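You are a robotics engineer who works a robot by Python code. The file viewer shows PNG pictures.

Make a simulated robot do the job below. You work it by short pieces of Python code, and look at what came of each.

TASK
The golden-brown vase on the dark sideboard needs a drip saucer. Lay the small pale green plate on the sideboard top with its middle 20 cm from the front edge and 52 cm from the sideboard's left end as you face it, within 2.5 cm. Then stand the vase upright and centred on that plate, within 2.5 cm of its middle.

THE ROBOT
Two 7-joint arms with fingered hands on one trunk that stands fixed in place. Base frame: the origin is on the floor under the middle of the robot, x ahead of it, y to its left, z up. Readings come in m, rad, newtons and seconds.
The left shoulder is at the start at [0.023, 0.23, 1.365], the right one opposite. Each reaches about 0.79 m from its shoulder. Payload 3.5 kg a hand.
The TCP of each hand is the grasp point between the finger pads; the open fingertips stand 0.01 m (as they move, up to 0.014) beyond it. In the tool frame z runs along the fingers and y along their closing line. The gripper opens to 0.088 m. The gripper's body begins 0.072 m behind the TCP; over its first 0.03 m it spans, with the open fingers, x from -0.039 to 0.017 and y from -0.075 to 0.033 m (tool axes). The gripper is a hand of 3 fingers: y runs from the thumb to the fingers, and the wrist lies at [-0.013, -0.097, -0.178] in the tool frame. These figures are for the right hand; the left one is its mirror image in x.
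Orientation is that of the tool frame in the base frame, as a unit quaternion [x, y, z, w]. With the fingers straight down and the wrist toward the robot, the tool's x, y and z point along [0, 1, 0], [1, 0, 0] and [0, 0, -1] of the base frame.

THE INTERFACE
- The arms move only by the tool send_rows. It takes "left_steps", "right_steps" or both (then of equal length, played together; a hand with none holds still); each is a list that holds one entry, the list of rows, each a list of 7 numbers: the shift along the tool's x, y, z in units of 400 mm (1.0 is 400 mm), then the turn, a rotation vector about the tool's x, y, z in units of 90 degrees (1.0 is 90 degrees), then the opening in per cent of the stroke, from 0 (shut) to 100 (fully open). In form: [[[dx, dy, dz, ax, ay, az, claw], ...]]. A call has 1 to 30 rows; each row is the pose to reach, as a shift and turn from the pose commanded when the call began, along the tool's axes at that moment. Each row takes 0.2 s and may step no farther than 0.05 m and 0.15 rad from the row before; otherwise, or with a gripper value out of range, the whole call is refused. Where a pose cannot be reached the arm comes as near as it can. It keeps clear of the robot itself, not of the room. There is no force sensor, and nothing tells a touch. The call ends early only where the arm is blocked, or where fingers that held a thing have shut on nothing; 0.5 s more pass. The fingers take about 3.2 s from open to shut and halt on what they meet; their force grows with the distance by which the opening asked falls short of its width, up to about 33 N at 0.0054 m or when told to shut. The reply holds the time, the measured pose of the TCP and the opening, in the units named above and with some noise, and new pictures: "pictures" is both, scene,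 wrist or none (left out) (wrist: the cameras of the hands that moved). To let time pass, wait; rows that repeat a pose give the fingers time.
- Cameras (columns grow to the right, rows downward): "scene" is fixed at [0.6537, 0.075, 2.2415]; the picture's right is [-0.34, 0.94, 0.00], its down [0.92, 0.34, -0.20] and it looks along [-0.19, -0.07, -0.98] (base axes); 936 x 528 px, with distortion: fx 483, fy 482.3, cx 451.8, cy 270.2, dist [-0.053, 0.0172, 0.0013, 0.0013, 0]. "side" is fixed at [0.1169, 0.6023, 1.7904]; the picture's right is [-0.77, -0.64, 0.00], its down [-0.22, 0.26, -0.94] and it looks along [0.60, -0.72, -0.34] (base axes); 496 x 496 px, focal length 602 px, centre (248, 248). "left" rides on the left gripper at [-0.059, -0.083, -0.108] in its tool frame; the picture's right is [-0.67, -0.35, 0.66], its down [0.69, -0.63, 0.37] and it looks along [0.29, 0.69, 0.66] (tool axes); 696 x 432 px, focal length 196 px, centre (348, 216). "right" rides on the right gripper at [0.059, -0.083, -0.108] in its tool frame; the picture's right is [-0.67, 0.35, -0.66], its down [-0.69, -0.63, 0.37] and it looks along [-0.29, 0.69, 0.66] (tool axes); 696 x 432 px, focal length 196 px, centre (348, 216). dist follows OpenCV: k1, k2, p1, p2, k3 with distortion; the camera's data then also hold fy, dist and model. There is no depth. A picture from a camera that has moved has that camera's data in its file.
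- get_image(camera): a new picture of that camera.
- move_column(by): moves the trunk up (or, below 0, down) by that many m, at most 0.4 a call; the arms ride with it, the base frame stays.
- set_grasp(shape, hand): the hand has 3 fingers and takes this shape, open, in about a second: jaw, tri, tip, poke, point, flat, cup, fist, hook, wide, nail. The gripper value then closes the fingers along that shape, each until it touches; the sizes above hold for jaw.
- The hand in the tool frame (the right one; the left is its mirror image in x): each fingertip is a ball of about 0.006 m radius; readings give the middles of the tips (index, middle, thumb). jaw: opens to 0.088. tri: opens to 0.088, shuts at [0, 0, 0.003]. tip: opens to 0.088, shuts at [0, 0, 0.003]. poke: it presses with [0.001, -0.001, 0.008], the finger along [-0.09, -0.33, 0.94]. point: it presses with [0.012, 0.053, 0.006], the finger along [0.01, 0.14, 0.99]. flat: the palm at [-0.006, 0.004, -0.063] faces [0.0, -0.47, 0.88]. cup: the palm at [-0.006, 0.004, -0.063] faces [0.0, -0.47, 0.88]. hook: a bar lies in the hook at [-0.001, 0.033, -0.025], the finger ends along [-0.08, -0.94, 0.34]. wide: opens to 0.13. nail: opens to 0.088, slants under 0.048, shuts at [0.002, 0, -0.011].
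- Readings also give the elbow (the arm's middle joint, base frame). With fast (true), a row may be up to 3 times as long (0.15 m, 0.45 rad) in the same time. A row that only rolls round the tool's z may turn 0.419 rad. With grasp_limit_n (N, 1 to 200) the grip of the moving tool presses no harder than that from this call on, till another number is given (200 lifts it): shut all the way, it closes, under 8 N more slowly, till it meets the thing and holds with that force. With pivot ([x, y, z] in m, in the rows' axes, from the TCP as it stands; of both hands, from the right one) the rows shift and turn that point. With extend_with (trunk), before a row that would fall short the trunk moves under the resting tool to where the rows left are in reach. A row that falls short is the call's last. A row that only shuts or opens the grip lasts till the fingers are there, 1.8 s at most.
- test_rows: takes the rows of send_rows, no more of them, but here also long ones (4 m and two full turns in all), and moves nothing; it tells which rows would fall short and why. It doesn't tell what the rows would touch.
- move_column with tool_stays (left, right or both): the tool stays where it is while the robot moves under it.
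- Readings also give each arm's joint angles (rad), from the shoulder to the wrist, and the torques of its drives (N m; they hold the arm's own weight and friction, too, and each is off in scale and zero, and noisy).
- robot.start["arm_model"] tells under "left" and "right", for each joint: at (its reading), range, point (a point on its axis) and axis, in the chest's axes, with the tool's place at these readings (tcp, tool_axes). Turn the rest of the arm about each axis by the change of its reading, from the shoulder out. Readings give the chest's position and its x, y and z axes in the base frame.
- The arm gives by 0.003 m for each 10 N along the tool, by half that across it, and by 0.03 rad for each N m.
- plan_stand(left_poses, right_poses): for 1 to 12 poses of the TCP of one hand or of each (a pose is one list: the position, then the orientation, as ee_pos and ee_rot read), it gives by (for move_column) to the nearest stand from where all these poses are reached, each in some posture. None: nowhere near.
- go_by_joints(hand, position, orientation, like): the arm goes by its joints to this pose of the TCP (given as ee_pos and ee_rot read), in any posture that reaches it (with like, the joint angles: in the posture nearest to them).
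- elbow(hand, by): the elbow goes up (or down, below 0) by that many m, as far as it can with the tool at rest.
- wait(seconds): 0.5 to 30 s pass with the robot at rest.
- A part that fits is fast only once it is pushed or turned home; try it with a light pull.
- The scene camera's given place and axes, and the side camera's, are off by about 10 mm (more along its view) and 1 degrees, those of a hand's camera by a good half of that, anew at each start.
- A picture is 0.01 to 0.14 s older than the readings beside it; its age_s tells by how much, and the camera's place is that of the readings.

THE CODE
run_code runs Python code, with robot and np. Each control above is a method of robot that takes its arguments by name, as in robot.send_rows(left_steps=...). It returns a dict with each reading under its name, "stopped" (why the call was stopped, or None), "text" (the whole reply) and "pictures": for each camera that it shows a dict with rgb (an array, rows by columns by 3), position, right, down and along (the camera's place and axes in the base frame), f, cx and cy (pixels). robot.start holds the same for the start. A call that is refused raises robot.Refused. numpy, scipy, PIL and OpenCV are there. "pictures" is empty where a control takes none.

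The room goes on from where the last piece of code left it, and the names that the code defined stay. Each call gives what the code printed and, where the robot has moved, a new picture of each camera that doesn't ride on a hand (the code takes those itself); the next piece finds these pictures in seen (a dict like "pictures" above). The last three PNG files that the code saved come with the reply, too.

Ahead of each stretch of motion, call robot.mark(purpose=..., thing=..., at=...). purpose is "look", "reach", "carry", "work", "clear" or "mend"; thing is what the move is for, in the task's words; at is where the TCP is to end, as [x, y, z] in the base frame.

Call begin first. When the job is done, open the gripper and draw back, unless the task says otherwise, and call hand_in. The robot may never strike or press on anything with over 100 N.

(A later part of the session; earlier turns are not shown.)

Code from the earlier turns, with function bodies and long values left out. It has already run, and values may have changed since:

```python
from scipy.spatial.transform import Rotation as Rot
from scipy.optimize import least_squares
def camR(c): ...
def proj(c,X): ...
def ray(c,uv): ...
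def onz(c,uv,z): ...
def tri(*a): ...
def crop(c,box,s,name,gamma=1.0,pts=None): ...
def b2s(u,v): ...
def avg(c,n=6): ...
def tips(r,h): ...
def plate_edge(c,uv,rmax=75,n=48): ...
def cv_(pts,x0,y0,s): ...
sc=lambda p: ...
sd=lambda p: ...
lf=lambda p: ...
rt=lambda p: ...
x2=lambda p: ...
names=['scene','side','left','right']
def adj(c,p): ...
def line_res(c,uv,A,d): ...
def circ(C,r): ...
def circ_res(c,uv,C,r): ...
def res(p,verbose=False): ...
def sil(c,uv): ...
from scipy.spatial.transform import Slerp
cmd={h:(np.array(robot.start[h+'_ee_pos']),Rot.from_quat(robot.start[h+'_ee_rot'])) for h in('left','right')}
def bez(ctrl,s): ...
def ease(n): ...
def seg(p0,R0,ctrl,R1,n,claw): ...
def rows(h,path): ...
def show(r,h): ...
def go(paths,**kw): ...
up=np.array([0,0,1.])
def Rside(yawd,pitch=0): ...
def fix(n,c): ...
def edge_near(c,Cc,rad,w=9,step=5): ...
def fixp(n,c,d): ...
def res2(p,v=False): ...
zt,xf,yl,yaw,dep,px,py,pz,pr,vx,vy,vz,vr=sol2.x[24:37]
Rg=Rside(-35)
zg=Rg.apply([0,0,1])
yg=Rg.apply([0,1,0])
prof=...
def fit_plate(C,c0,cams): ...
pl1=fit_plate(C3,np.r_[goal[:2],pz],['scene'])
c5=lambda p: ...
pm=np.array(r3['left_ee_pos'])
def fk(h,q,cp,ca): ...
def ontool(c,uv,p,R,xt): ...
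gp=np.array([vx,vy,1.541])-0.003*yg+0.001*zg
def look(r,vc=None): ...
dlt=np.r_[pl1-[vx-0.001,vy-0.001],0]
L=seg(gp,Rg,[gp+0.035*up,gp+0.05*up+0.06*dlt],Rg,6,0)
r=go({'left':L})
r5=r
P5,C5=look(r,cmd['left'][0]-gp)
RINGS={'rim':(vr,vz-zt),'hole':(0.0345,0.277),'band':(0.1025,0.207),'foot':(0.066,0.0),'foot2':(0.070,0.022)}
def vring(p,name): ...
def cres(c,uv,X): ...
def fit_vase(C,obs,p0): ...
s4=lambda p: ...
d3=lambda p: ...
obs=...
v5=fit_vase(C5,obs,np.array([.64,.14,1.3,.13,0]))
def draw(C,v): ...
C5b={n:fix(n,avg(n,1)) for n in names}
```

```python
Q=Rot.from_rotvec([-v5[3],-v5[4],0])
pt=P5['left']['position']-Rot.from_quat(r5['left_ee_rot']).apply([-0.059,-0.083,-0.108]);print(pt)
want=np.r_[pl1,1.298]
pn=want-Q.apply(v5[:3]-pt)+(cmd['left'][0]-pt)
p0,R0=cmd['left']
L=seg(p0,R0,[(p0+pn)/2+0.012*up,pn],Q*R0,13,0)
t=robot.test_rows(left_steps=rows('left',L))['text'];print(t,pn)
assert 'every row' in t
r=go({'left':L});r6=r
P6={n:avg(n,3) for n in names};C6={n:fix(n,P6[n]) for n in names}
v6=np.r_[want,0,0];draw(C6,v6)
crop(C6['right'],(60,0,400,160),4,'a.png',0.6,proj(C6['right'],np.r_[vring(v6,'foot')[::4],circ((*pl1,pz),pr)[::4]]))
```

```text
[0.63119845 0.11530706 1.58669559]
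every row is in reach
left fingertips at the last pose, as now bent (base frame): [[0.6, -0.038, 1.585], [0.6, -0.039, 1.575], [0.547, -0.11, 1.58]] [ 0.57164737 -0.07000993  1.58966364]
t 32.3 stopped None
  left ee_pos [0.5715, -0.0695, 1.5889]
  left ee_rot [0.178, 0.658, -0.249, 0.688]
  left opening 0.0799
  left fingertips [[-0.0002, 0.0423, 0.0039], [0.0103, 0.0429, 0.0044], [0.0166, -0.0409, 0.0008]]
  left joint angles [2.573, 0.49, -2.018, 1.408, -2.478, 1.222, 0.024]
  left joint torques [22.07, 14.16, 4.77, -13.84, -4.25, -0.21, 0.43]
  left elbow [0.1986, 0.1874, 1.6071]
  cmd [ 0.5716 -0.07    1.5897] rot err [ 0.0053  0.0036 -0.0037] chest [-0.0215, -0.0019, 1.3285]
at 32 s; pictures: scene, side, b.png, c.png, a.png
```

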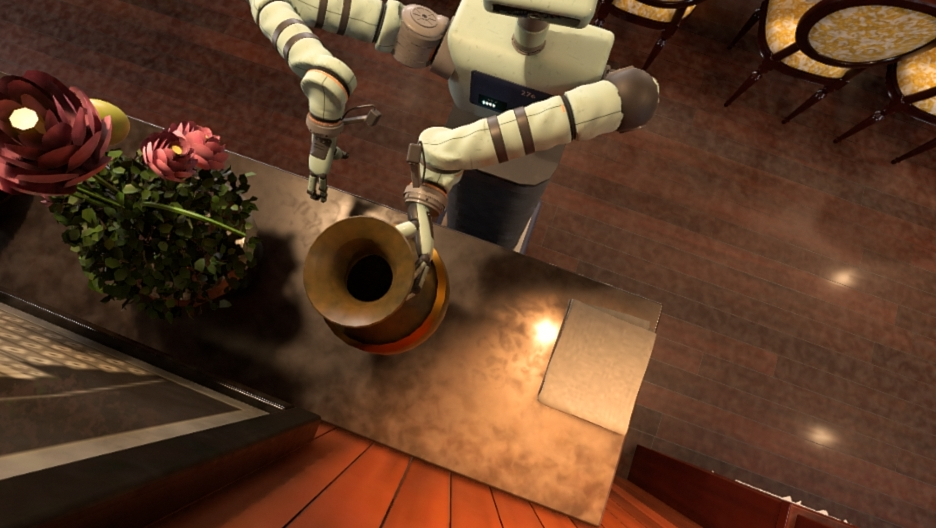

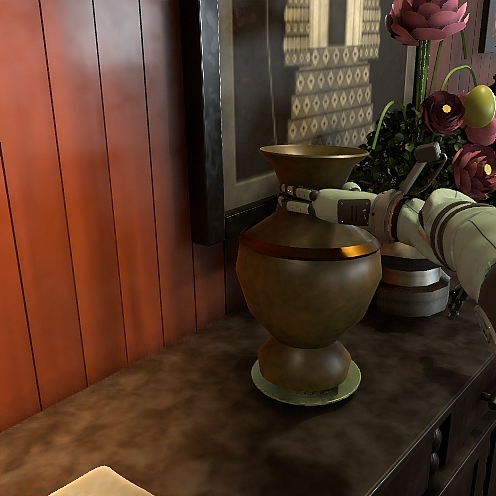

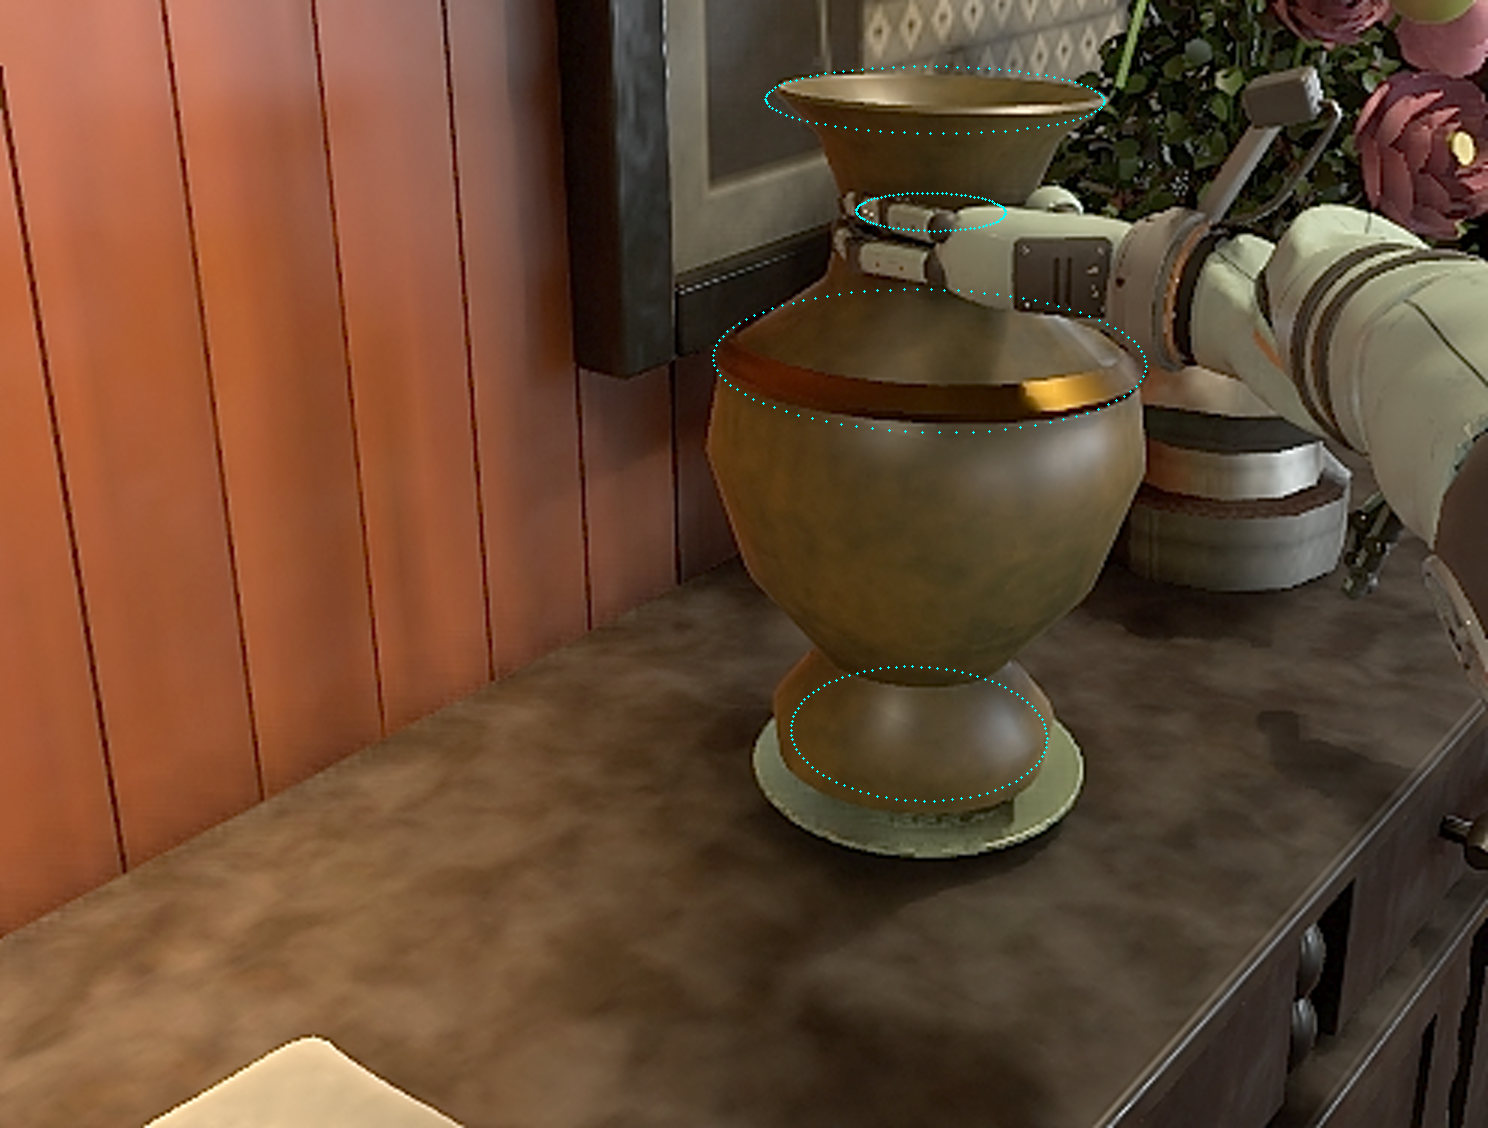

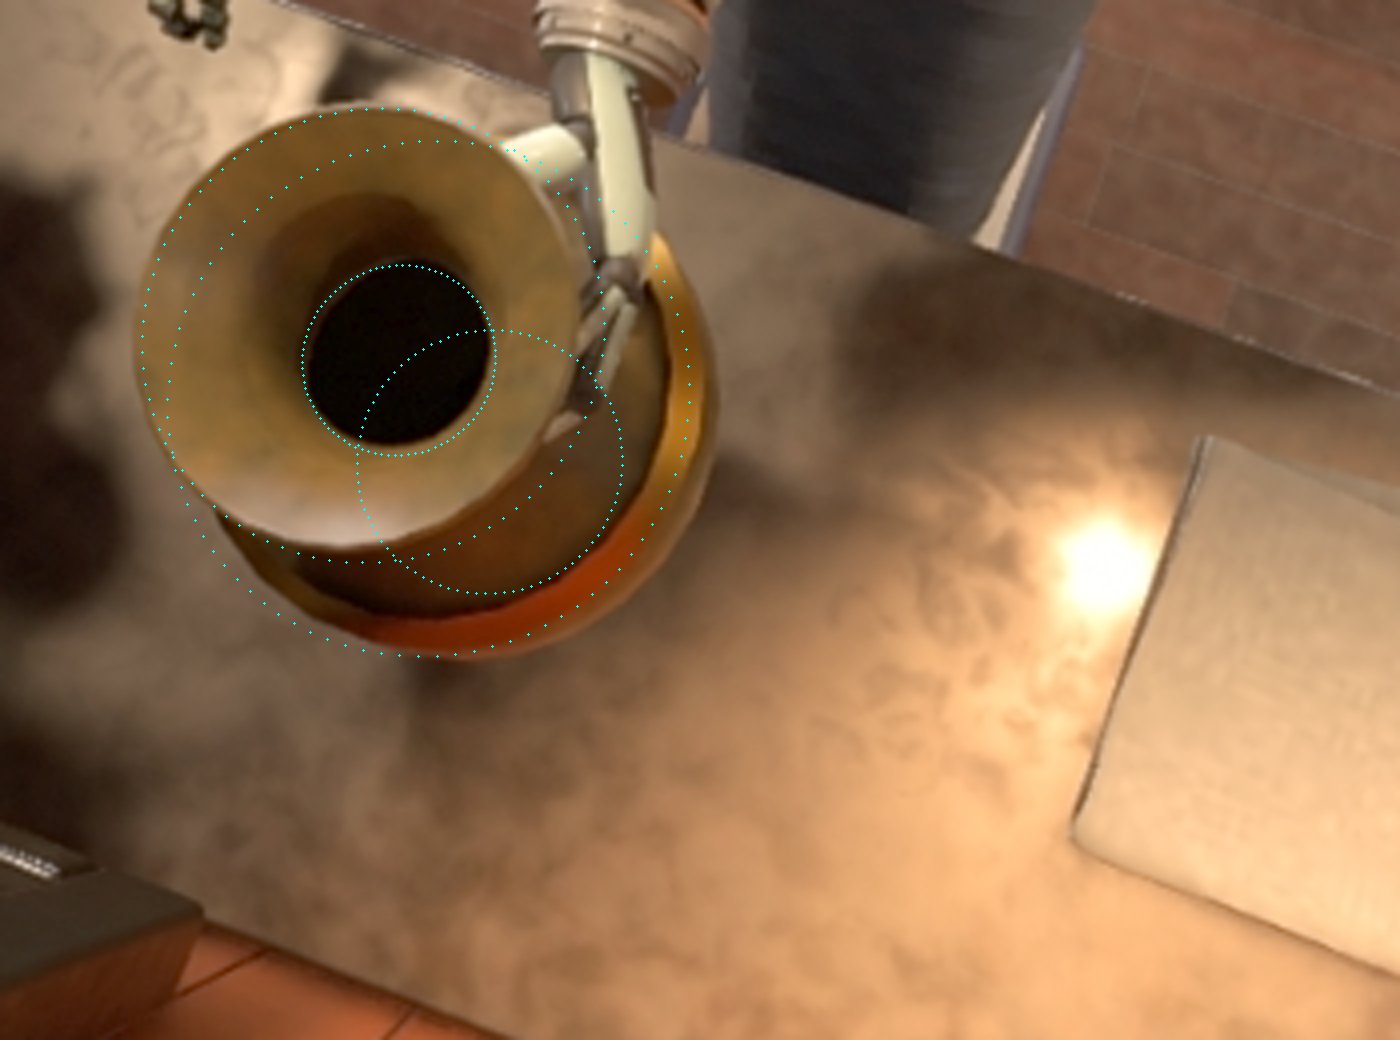

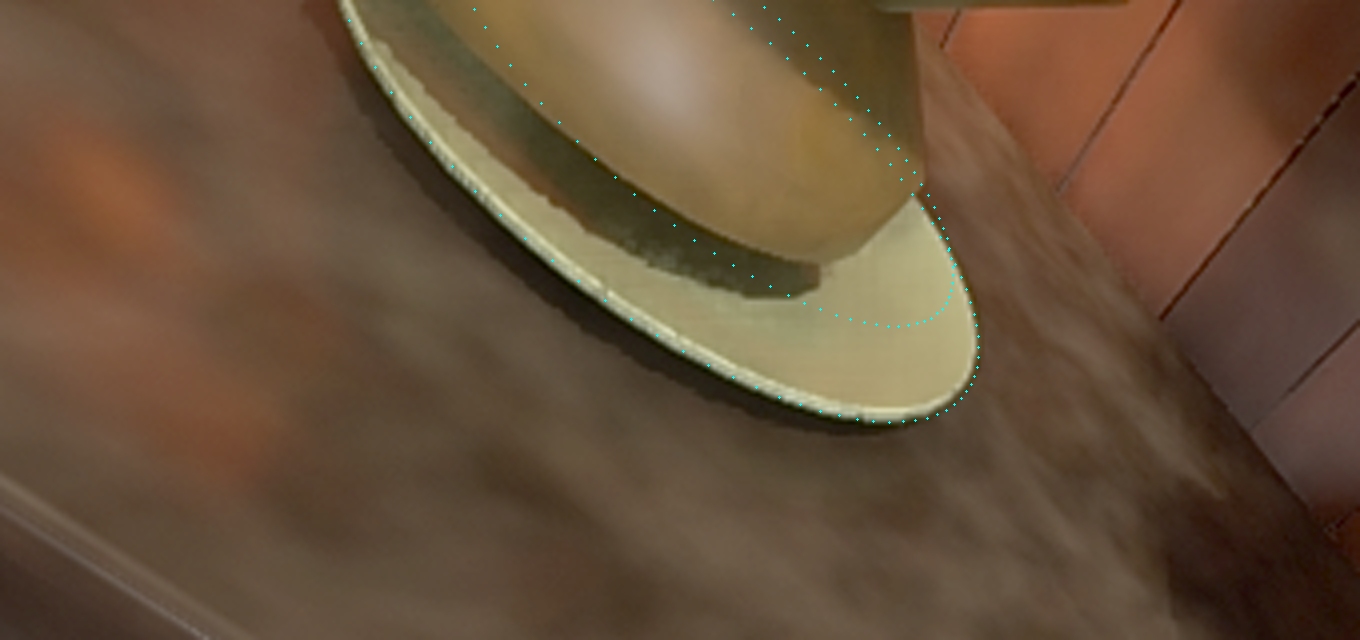

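```python
r4_=lambda p:cv_(p,60,0,4)
obs=[('scene','rim',s4([(132,335),(365,102),(584,315),(345,549),(200,167),(520,475)])),
('side','rim',d3([(777,88),(1104,100),(940,74),(940,112)])),
('side','band',d3([(718,351),(930,416),(1040,412),(800,394)])),
('side','foot',d3([(915,811),(830,793),(1000,801)])),
('side','foot2',d3([(773,702),(1055,720)])),
('right','foot',r4_([(432,2),(520,95),(620,178),(720,237),(810,263)]))]
v6=fit_vase(C6,obs,np.r_[want,0.08,0.02])
print([cres(C6[n],uv,vring(v6,k)).round(1) for n,k,uv in obs])
print('lowest',vring(v6,'foot')[:,2].min())
draw(C6,v6)
crop(C6['right'],(60,0,400,160),4,'b.png',0.6,proj(C6['right'],np.r_[vring(v6,'foot')[::4],vring(v6,'foot2')[::4],circ((*pl1,pz),pr)[::4]]))
```

```text
base [ 0.5729 -0.0556  1.3019] tilt deg [4.79 1.52] rms 0.73
[array([ 0.1,  1.5,  0.5,  0.4, -0.6, -0.2]), array([-0.2,  0.9,  0.5, -0.8]), array([ 1. , -1.4, -0.8,  0.2]), array([ 0.1,  0.2, -0.2]), array([ 0.1, -0.7]), array([ 0.5,  0. , -0.2,  0.4,  1.8])]
lowest 1.2961217584371152
at 32 s; pictures: a.png, c.png, b.png
```

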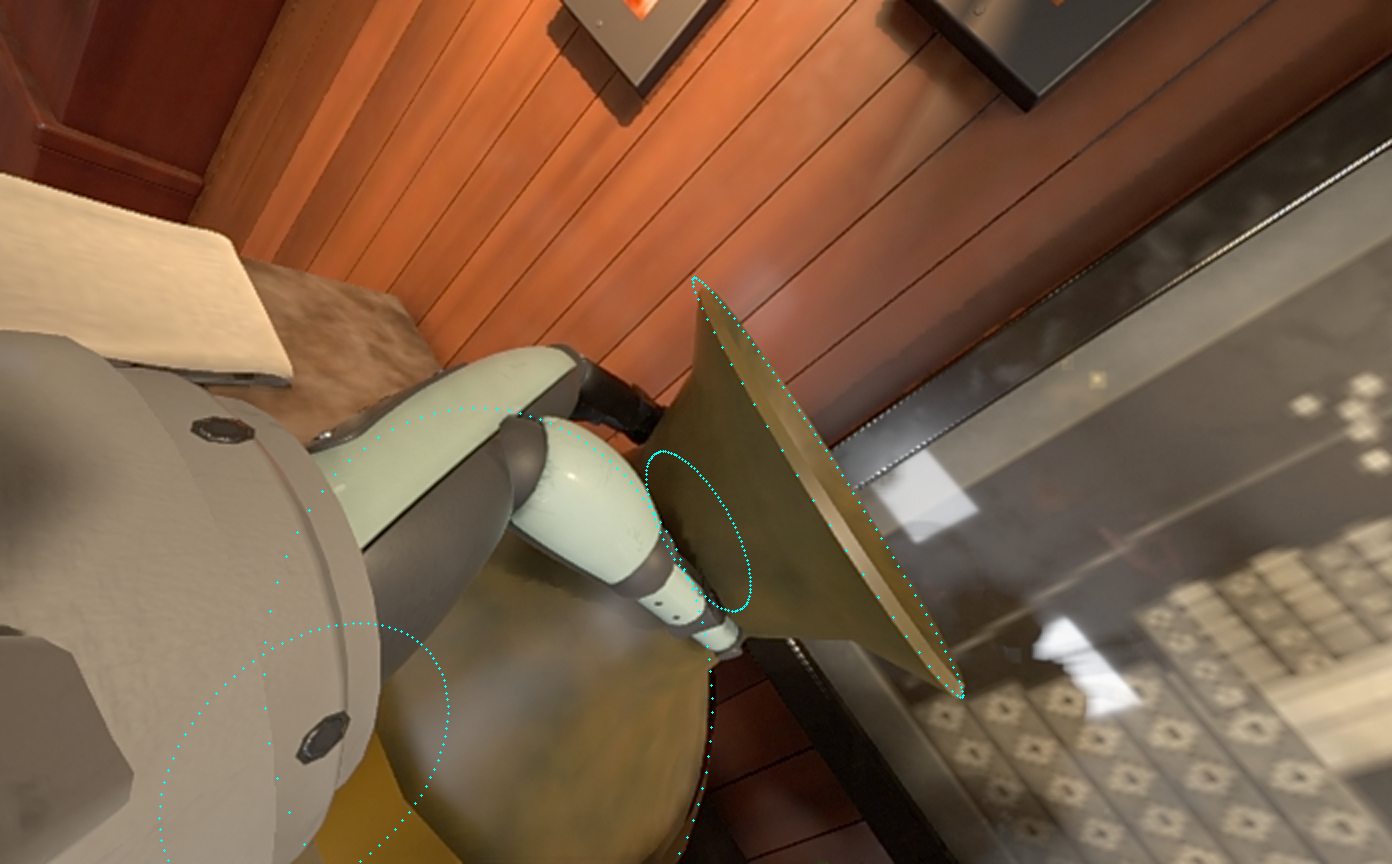

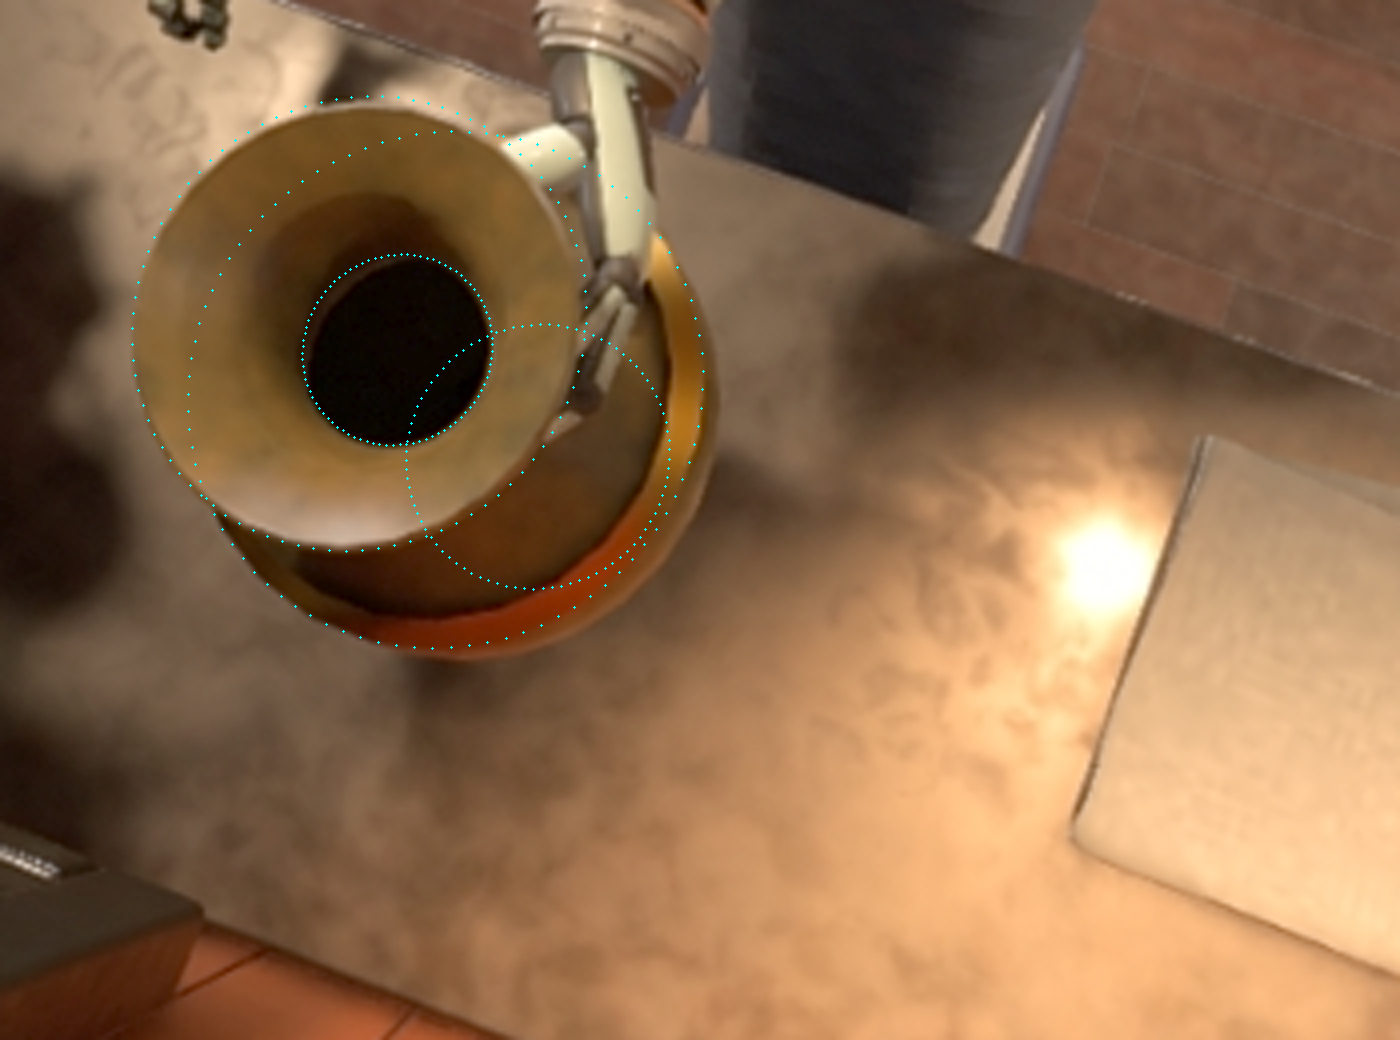

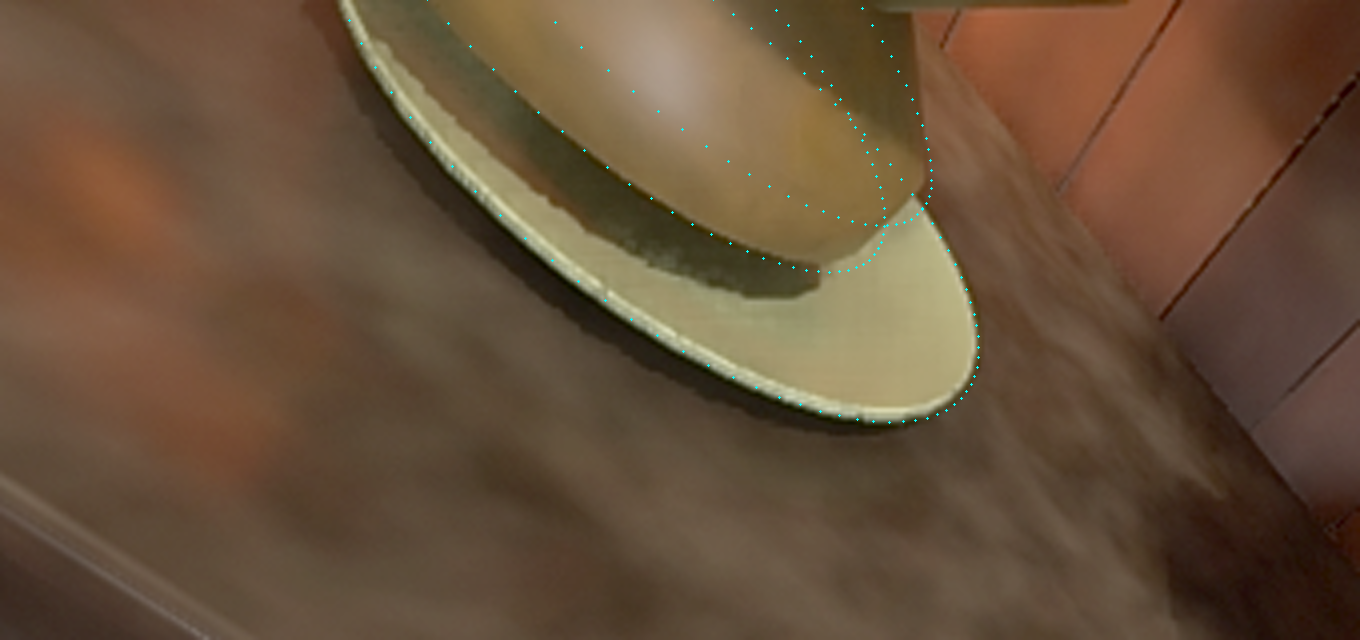

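```python
p0,R0=cmd['left']
pa=p0+np.r_[pl1-v6[:2],-0.020]
nk=v6[:3]+Rot.from_rotvec([v6[3],v6[4],0]).apply([0,0,0.277])
pb=np.r_[p0[:2]+pl1-nk[:2]+[0.001,0],1.553]
Rb=Slerp([0,1],Rot.concatenate([R0,Rg]))(0.7)
L=seg(p0,R0,[np.r_[pa[:2],p0[2]-0.006],pa],R0,6,0)+seg(pa,R0,[pa-0.005*up,pb+0.006*up,pb],Rb,7,0)
t=robot.test_rows(left_steps=rows('left',L))['text'];print(t,pa,pb)
assert 'every row' in t
robot.mark(purpose='carry',thing='golden-brown vase',at=pb.round(4).tolist())
r=go({'left':L});r7=r
P7={n:avg(n,3) for n in names};C7={n:fix(n,P7[n]) for n in names}
v7=np.r_[pl1,1.275,0,0];draw(C7,v7)
crop(C7['right'],(60,0,400,160),4,'a.png',0.6,proj(C7['right'],np.r_[vring(v7,'foot')[::4],circ((*pl1,pz),pr)[::4]]))
```

```text
every row is in reach
left fingertips at the last pose, as now bent (base frame): [[0.604, -0.037, 1.551], [0.604, -0.037, 1.541], [0.554, -0.104, 1.537]] [ 0.58199174 -0.09172269  1.56966364] [ 0.57566023 -0.06859066  1.553     ]
t 35.4 stopped None
  left ee_pos [0.5739, -0.0691, 1.5596]
  left ee_rot [0.2, 0.668, -0.228, 0.679]
  left opening 0.0778
  left fingertips [[-0.0034, 0.0414, 0.0037], [0.0076, 0.0422, 0.0038], [0.0073, -0.0407, 0.0028]]
  left joint angles [2.55, 0.48, -2.053, 1.459, -2.531, 1.227, 0.047]
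  left joint torques [7.79, 5.72, 0.72, -3.67, 0.06, 0.23, -0.61]
  left elbow [0.2077, 0.1853, 1.6033]
  cmd [ 0.5757 -0.0686  1.553 ] rot err [-0.0083  0.0012 -0.0045] chest [-0.0266, -0.0018, 1.3298]
at 35 s; pictures: scene, side, b.png, c.png, a.png
```

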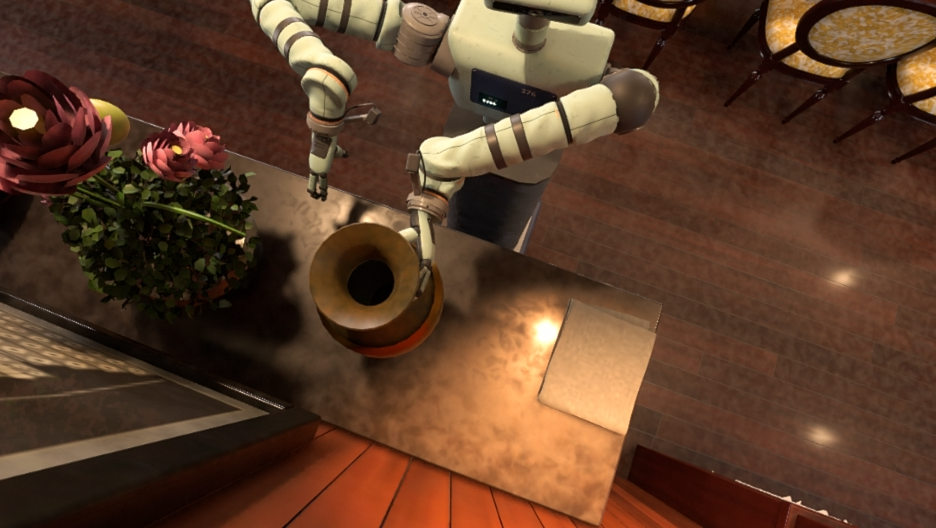

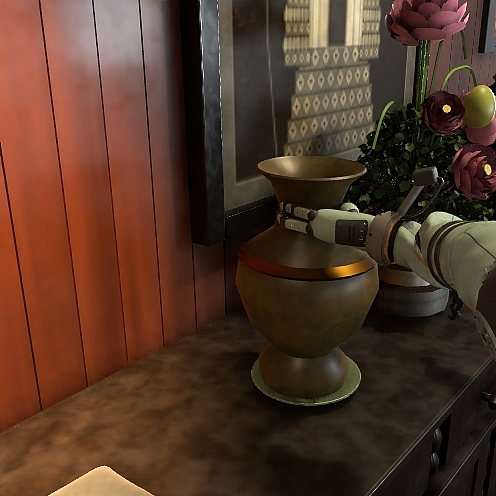

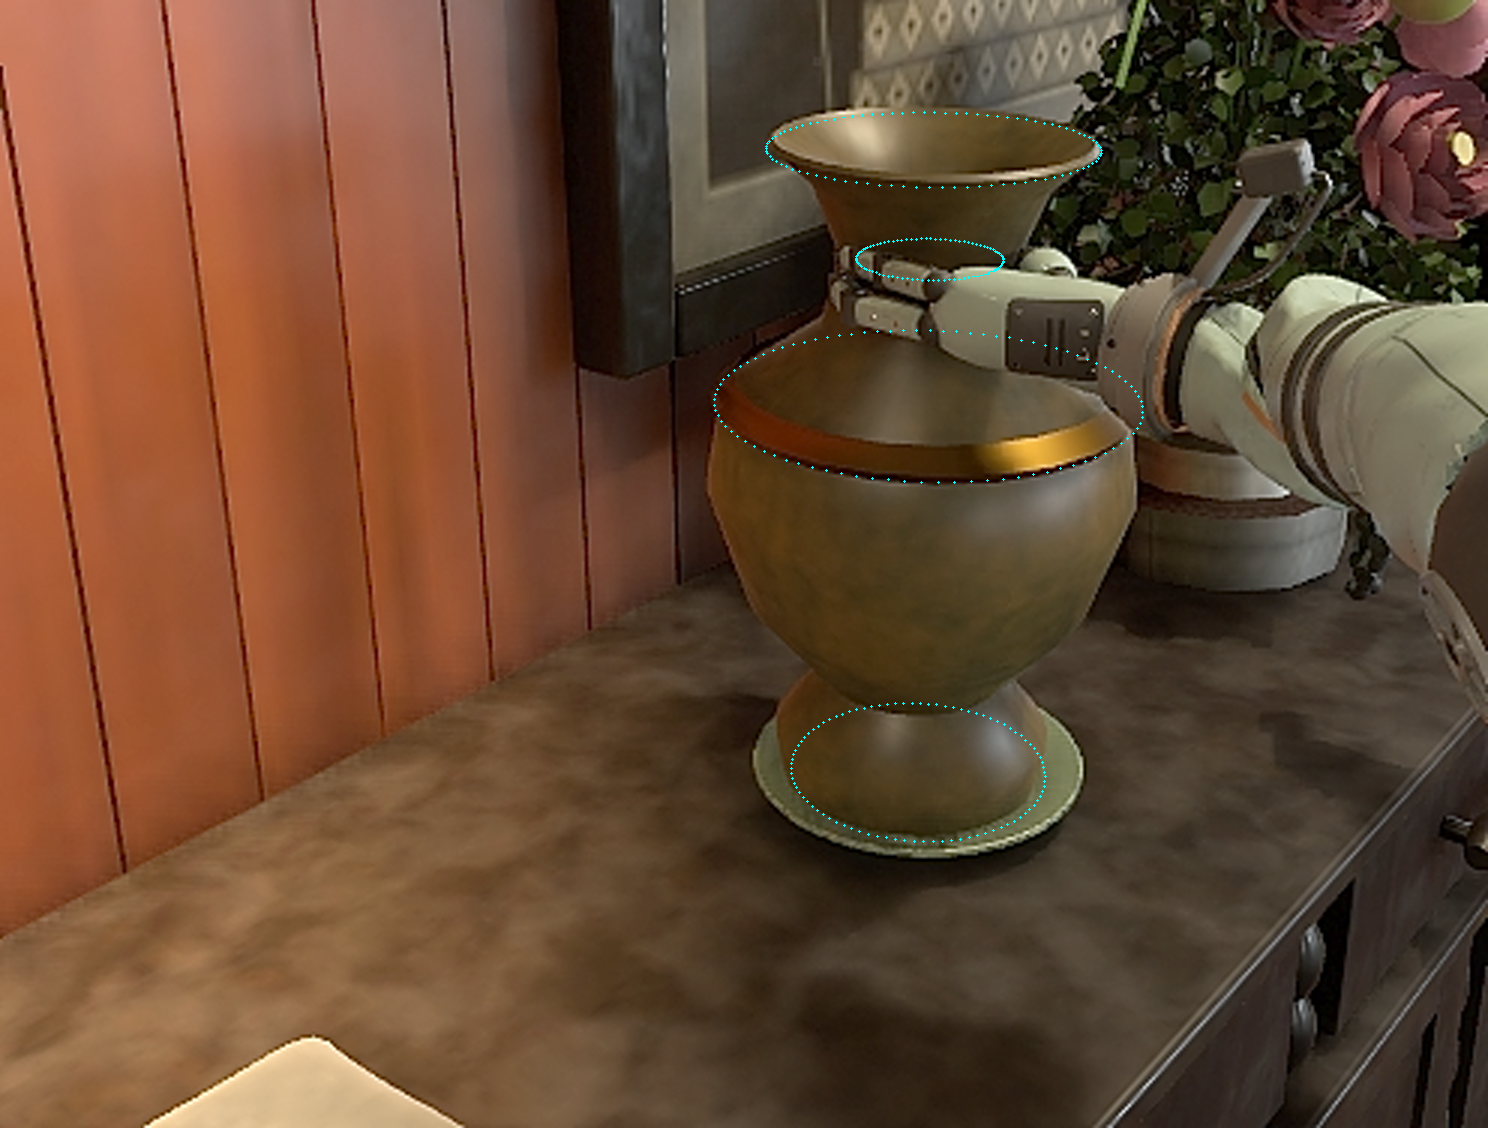

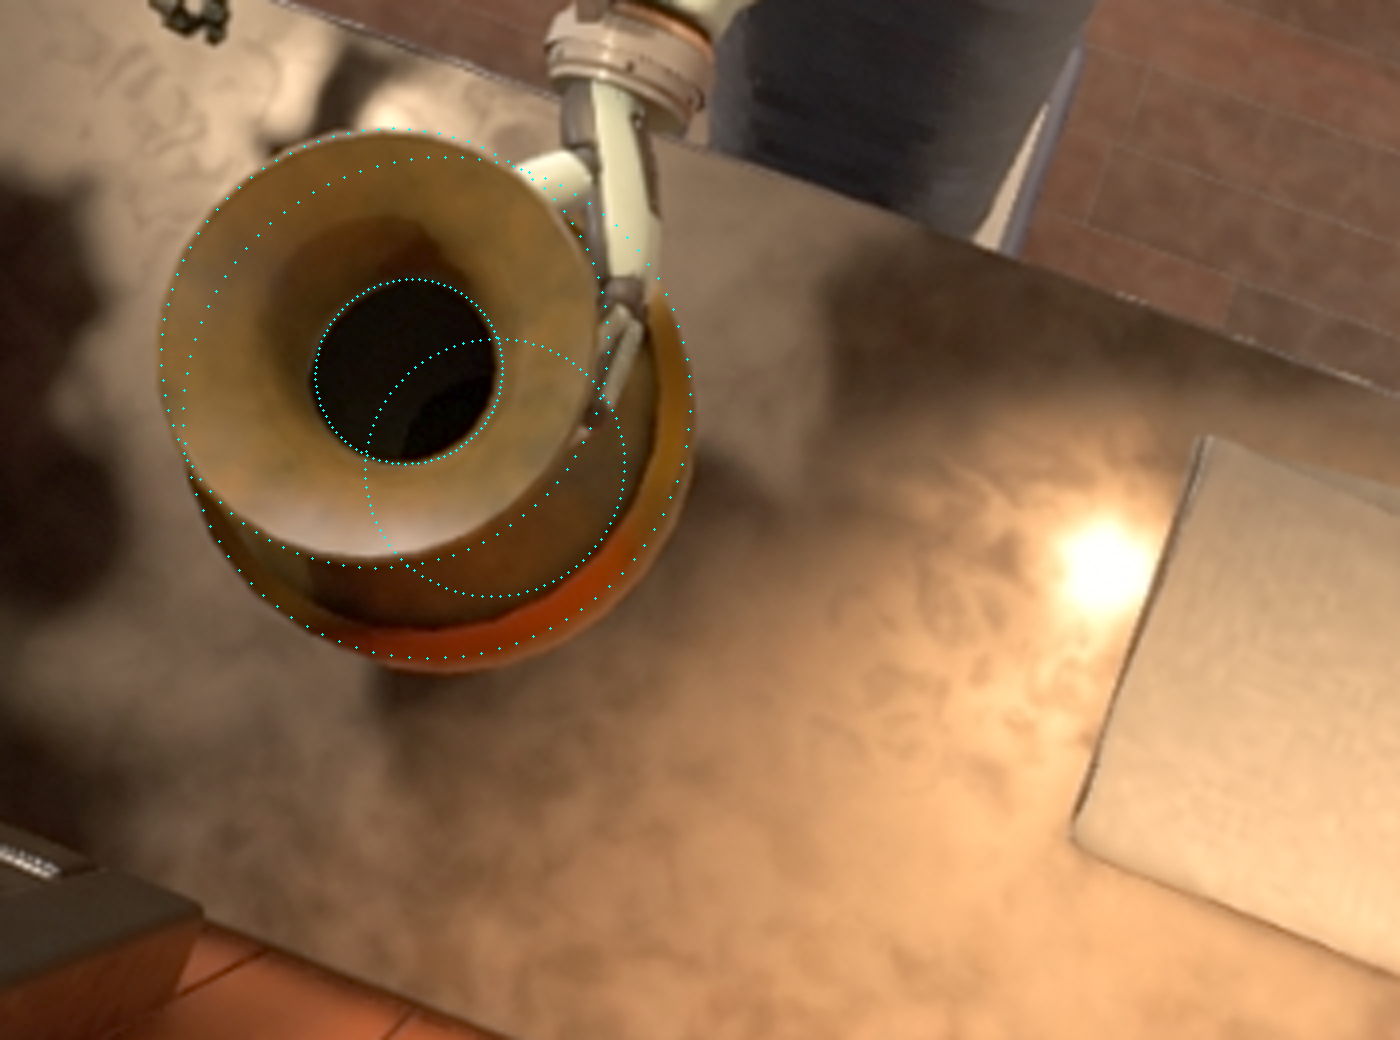

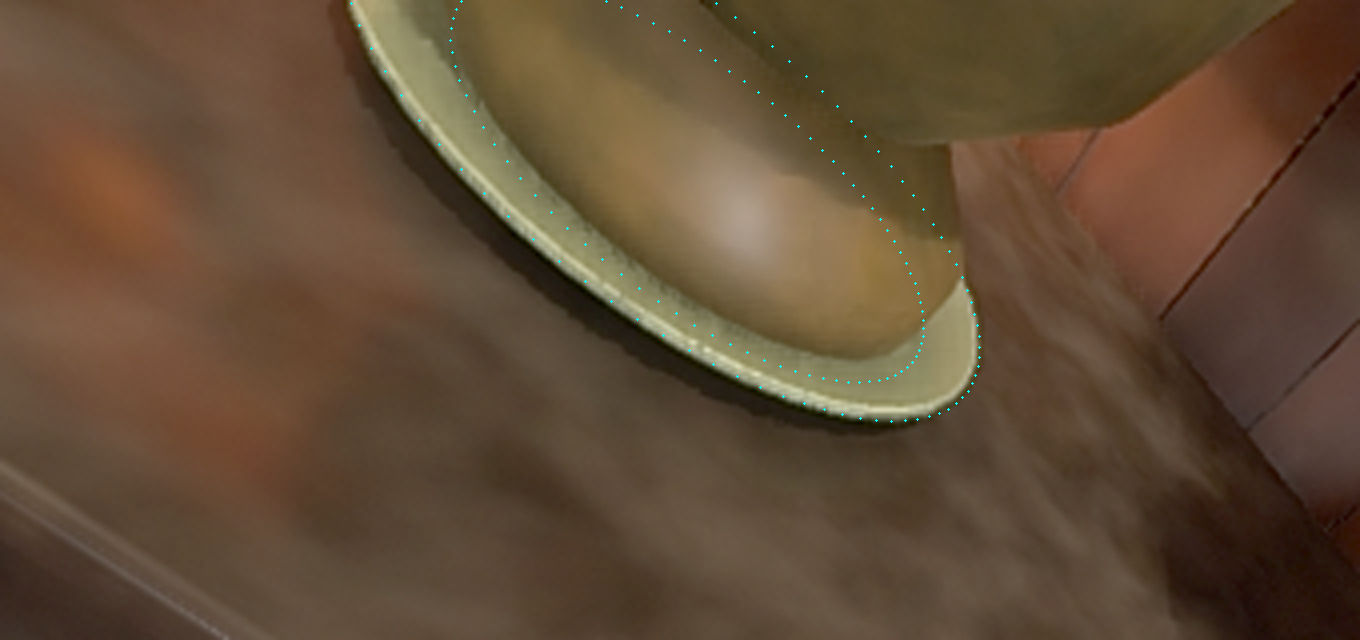

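```python
p0,R0=cmd['left']
pe2=p0-0.17*zg+0.015*yg
robot.mark(purpose='clear',thing='golden-brown vase',at=pe2.round(4).tolist())
r=go({'left':[(p0,R0,100)]})
assert r['left_opening']>0.11
L=seg(p0,R0,[p0-0.08*zg,pe2],R0,8,100)
t=robot.test_rows(left_steps=rows('left',L))['text'];print(t)
assert 'every row' in t
r=go({'left':L})
P8={n:avg(n,4) for n in names};C8={n:fix(n,P8[n]) for n in names}
draw(C8,v7)
crop(C8['right'],(60,0,400,160),4,'a.png',0.6,proj(C8['right'],np.r_[vring(v7,'foot')[::4],circ((*pl1,pz),pr)[::4]]))
```

```text
t 38.0 stopped None
  left ee_pos [0.5758, -0.0699, 1.5521]
  left ee_rot [0.204, 0.67, -0.224, 0.678]
  left opening 0.1295
  left fingertips [[-0.0054, 0.0698, -0.0117], [0.0097, 0.0715, -0.0109], [-0.0002, -0.0703, -0.0129]]
  left joint angles [2.541, 0.469, -2.059, 1.461, -2.545, 1.229, 0.056]
  left joint torques [10.8, 6.82, 2.58, -4.19, -0.37, 0.05, -0.16]
  left elbow [0.2055, 0.185, 1.6008]
  cmd [ 0.5757 -0.0686  1.553 ] rot err [ 0.0038  0.0019 -0.004 ] chest [-0.0264, -0.0026, 1.3305]
every row is in reach
left fingertips at the last pose, as now bent (base frame): [[0.476, 0.105, 1.555], [0.477, 0.105, 1.541], [0.394, -0.01, 1.553]]
t 40.2 stopped None
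  left ee_pos [0.4461, 0.0388, 1.5527]
  left ee_rot [0.204, 0.669, -0.224, 0.678]
  left opening 0.1295
  left fingertips [[-0.0054, 0.0698, -0.0117], [0.0097, 0.0715, -0.0109], [-0.0002, -0.0703, -0.0129]]
  left joint angles [2.775, 0.925, -2.051, 2.168, -2.676, 1.484, 0.075]
  left joint torques [6.75, 0.96, 2.65, -4.39, -0.44, -0.03, -0.1]
  left elbow [0.1278, 0.3071, 1.641]
  cmd [0.445  0.0412 1.553 ] rot err [ 0.0034  0.0005 -0.0044] chest [-0.028, -0.0011, 1.3293]
at 40 s; pictures: scene, side, b.png, c.png, a.png
```

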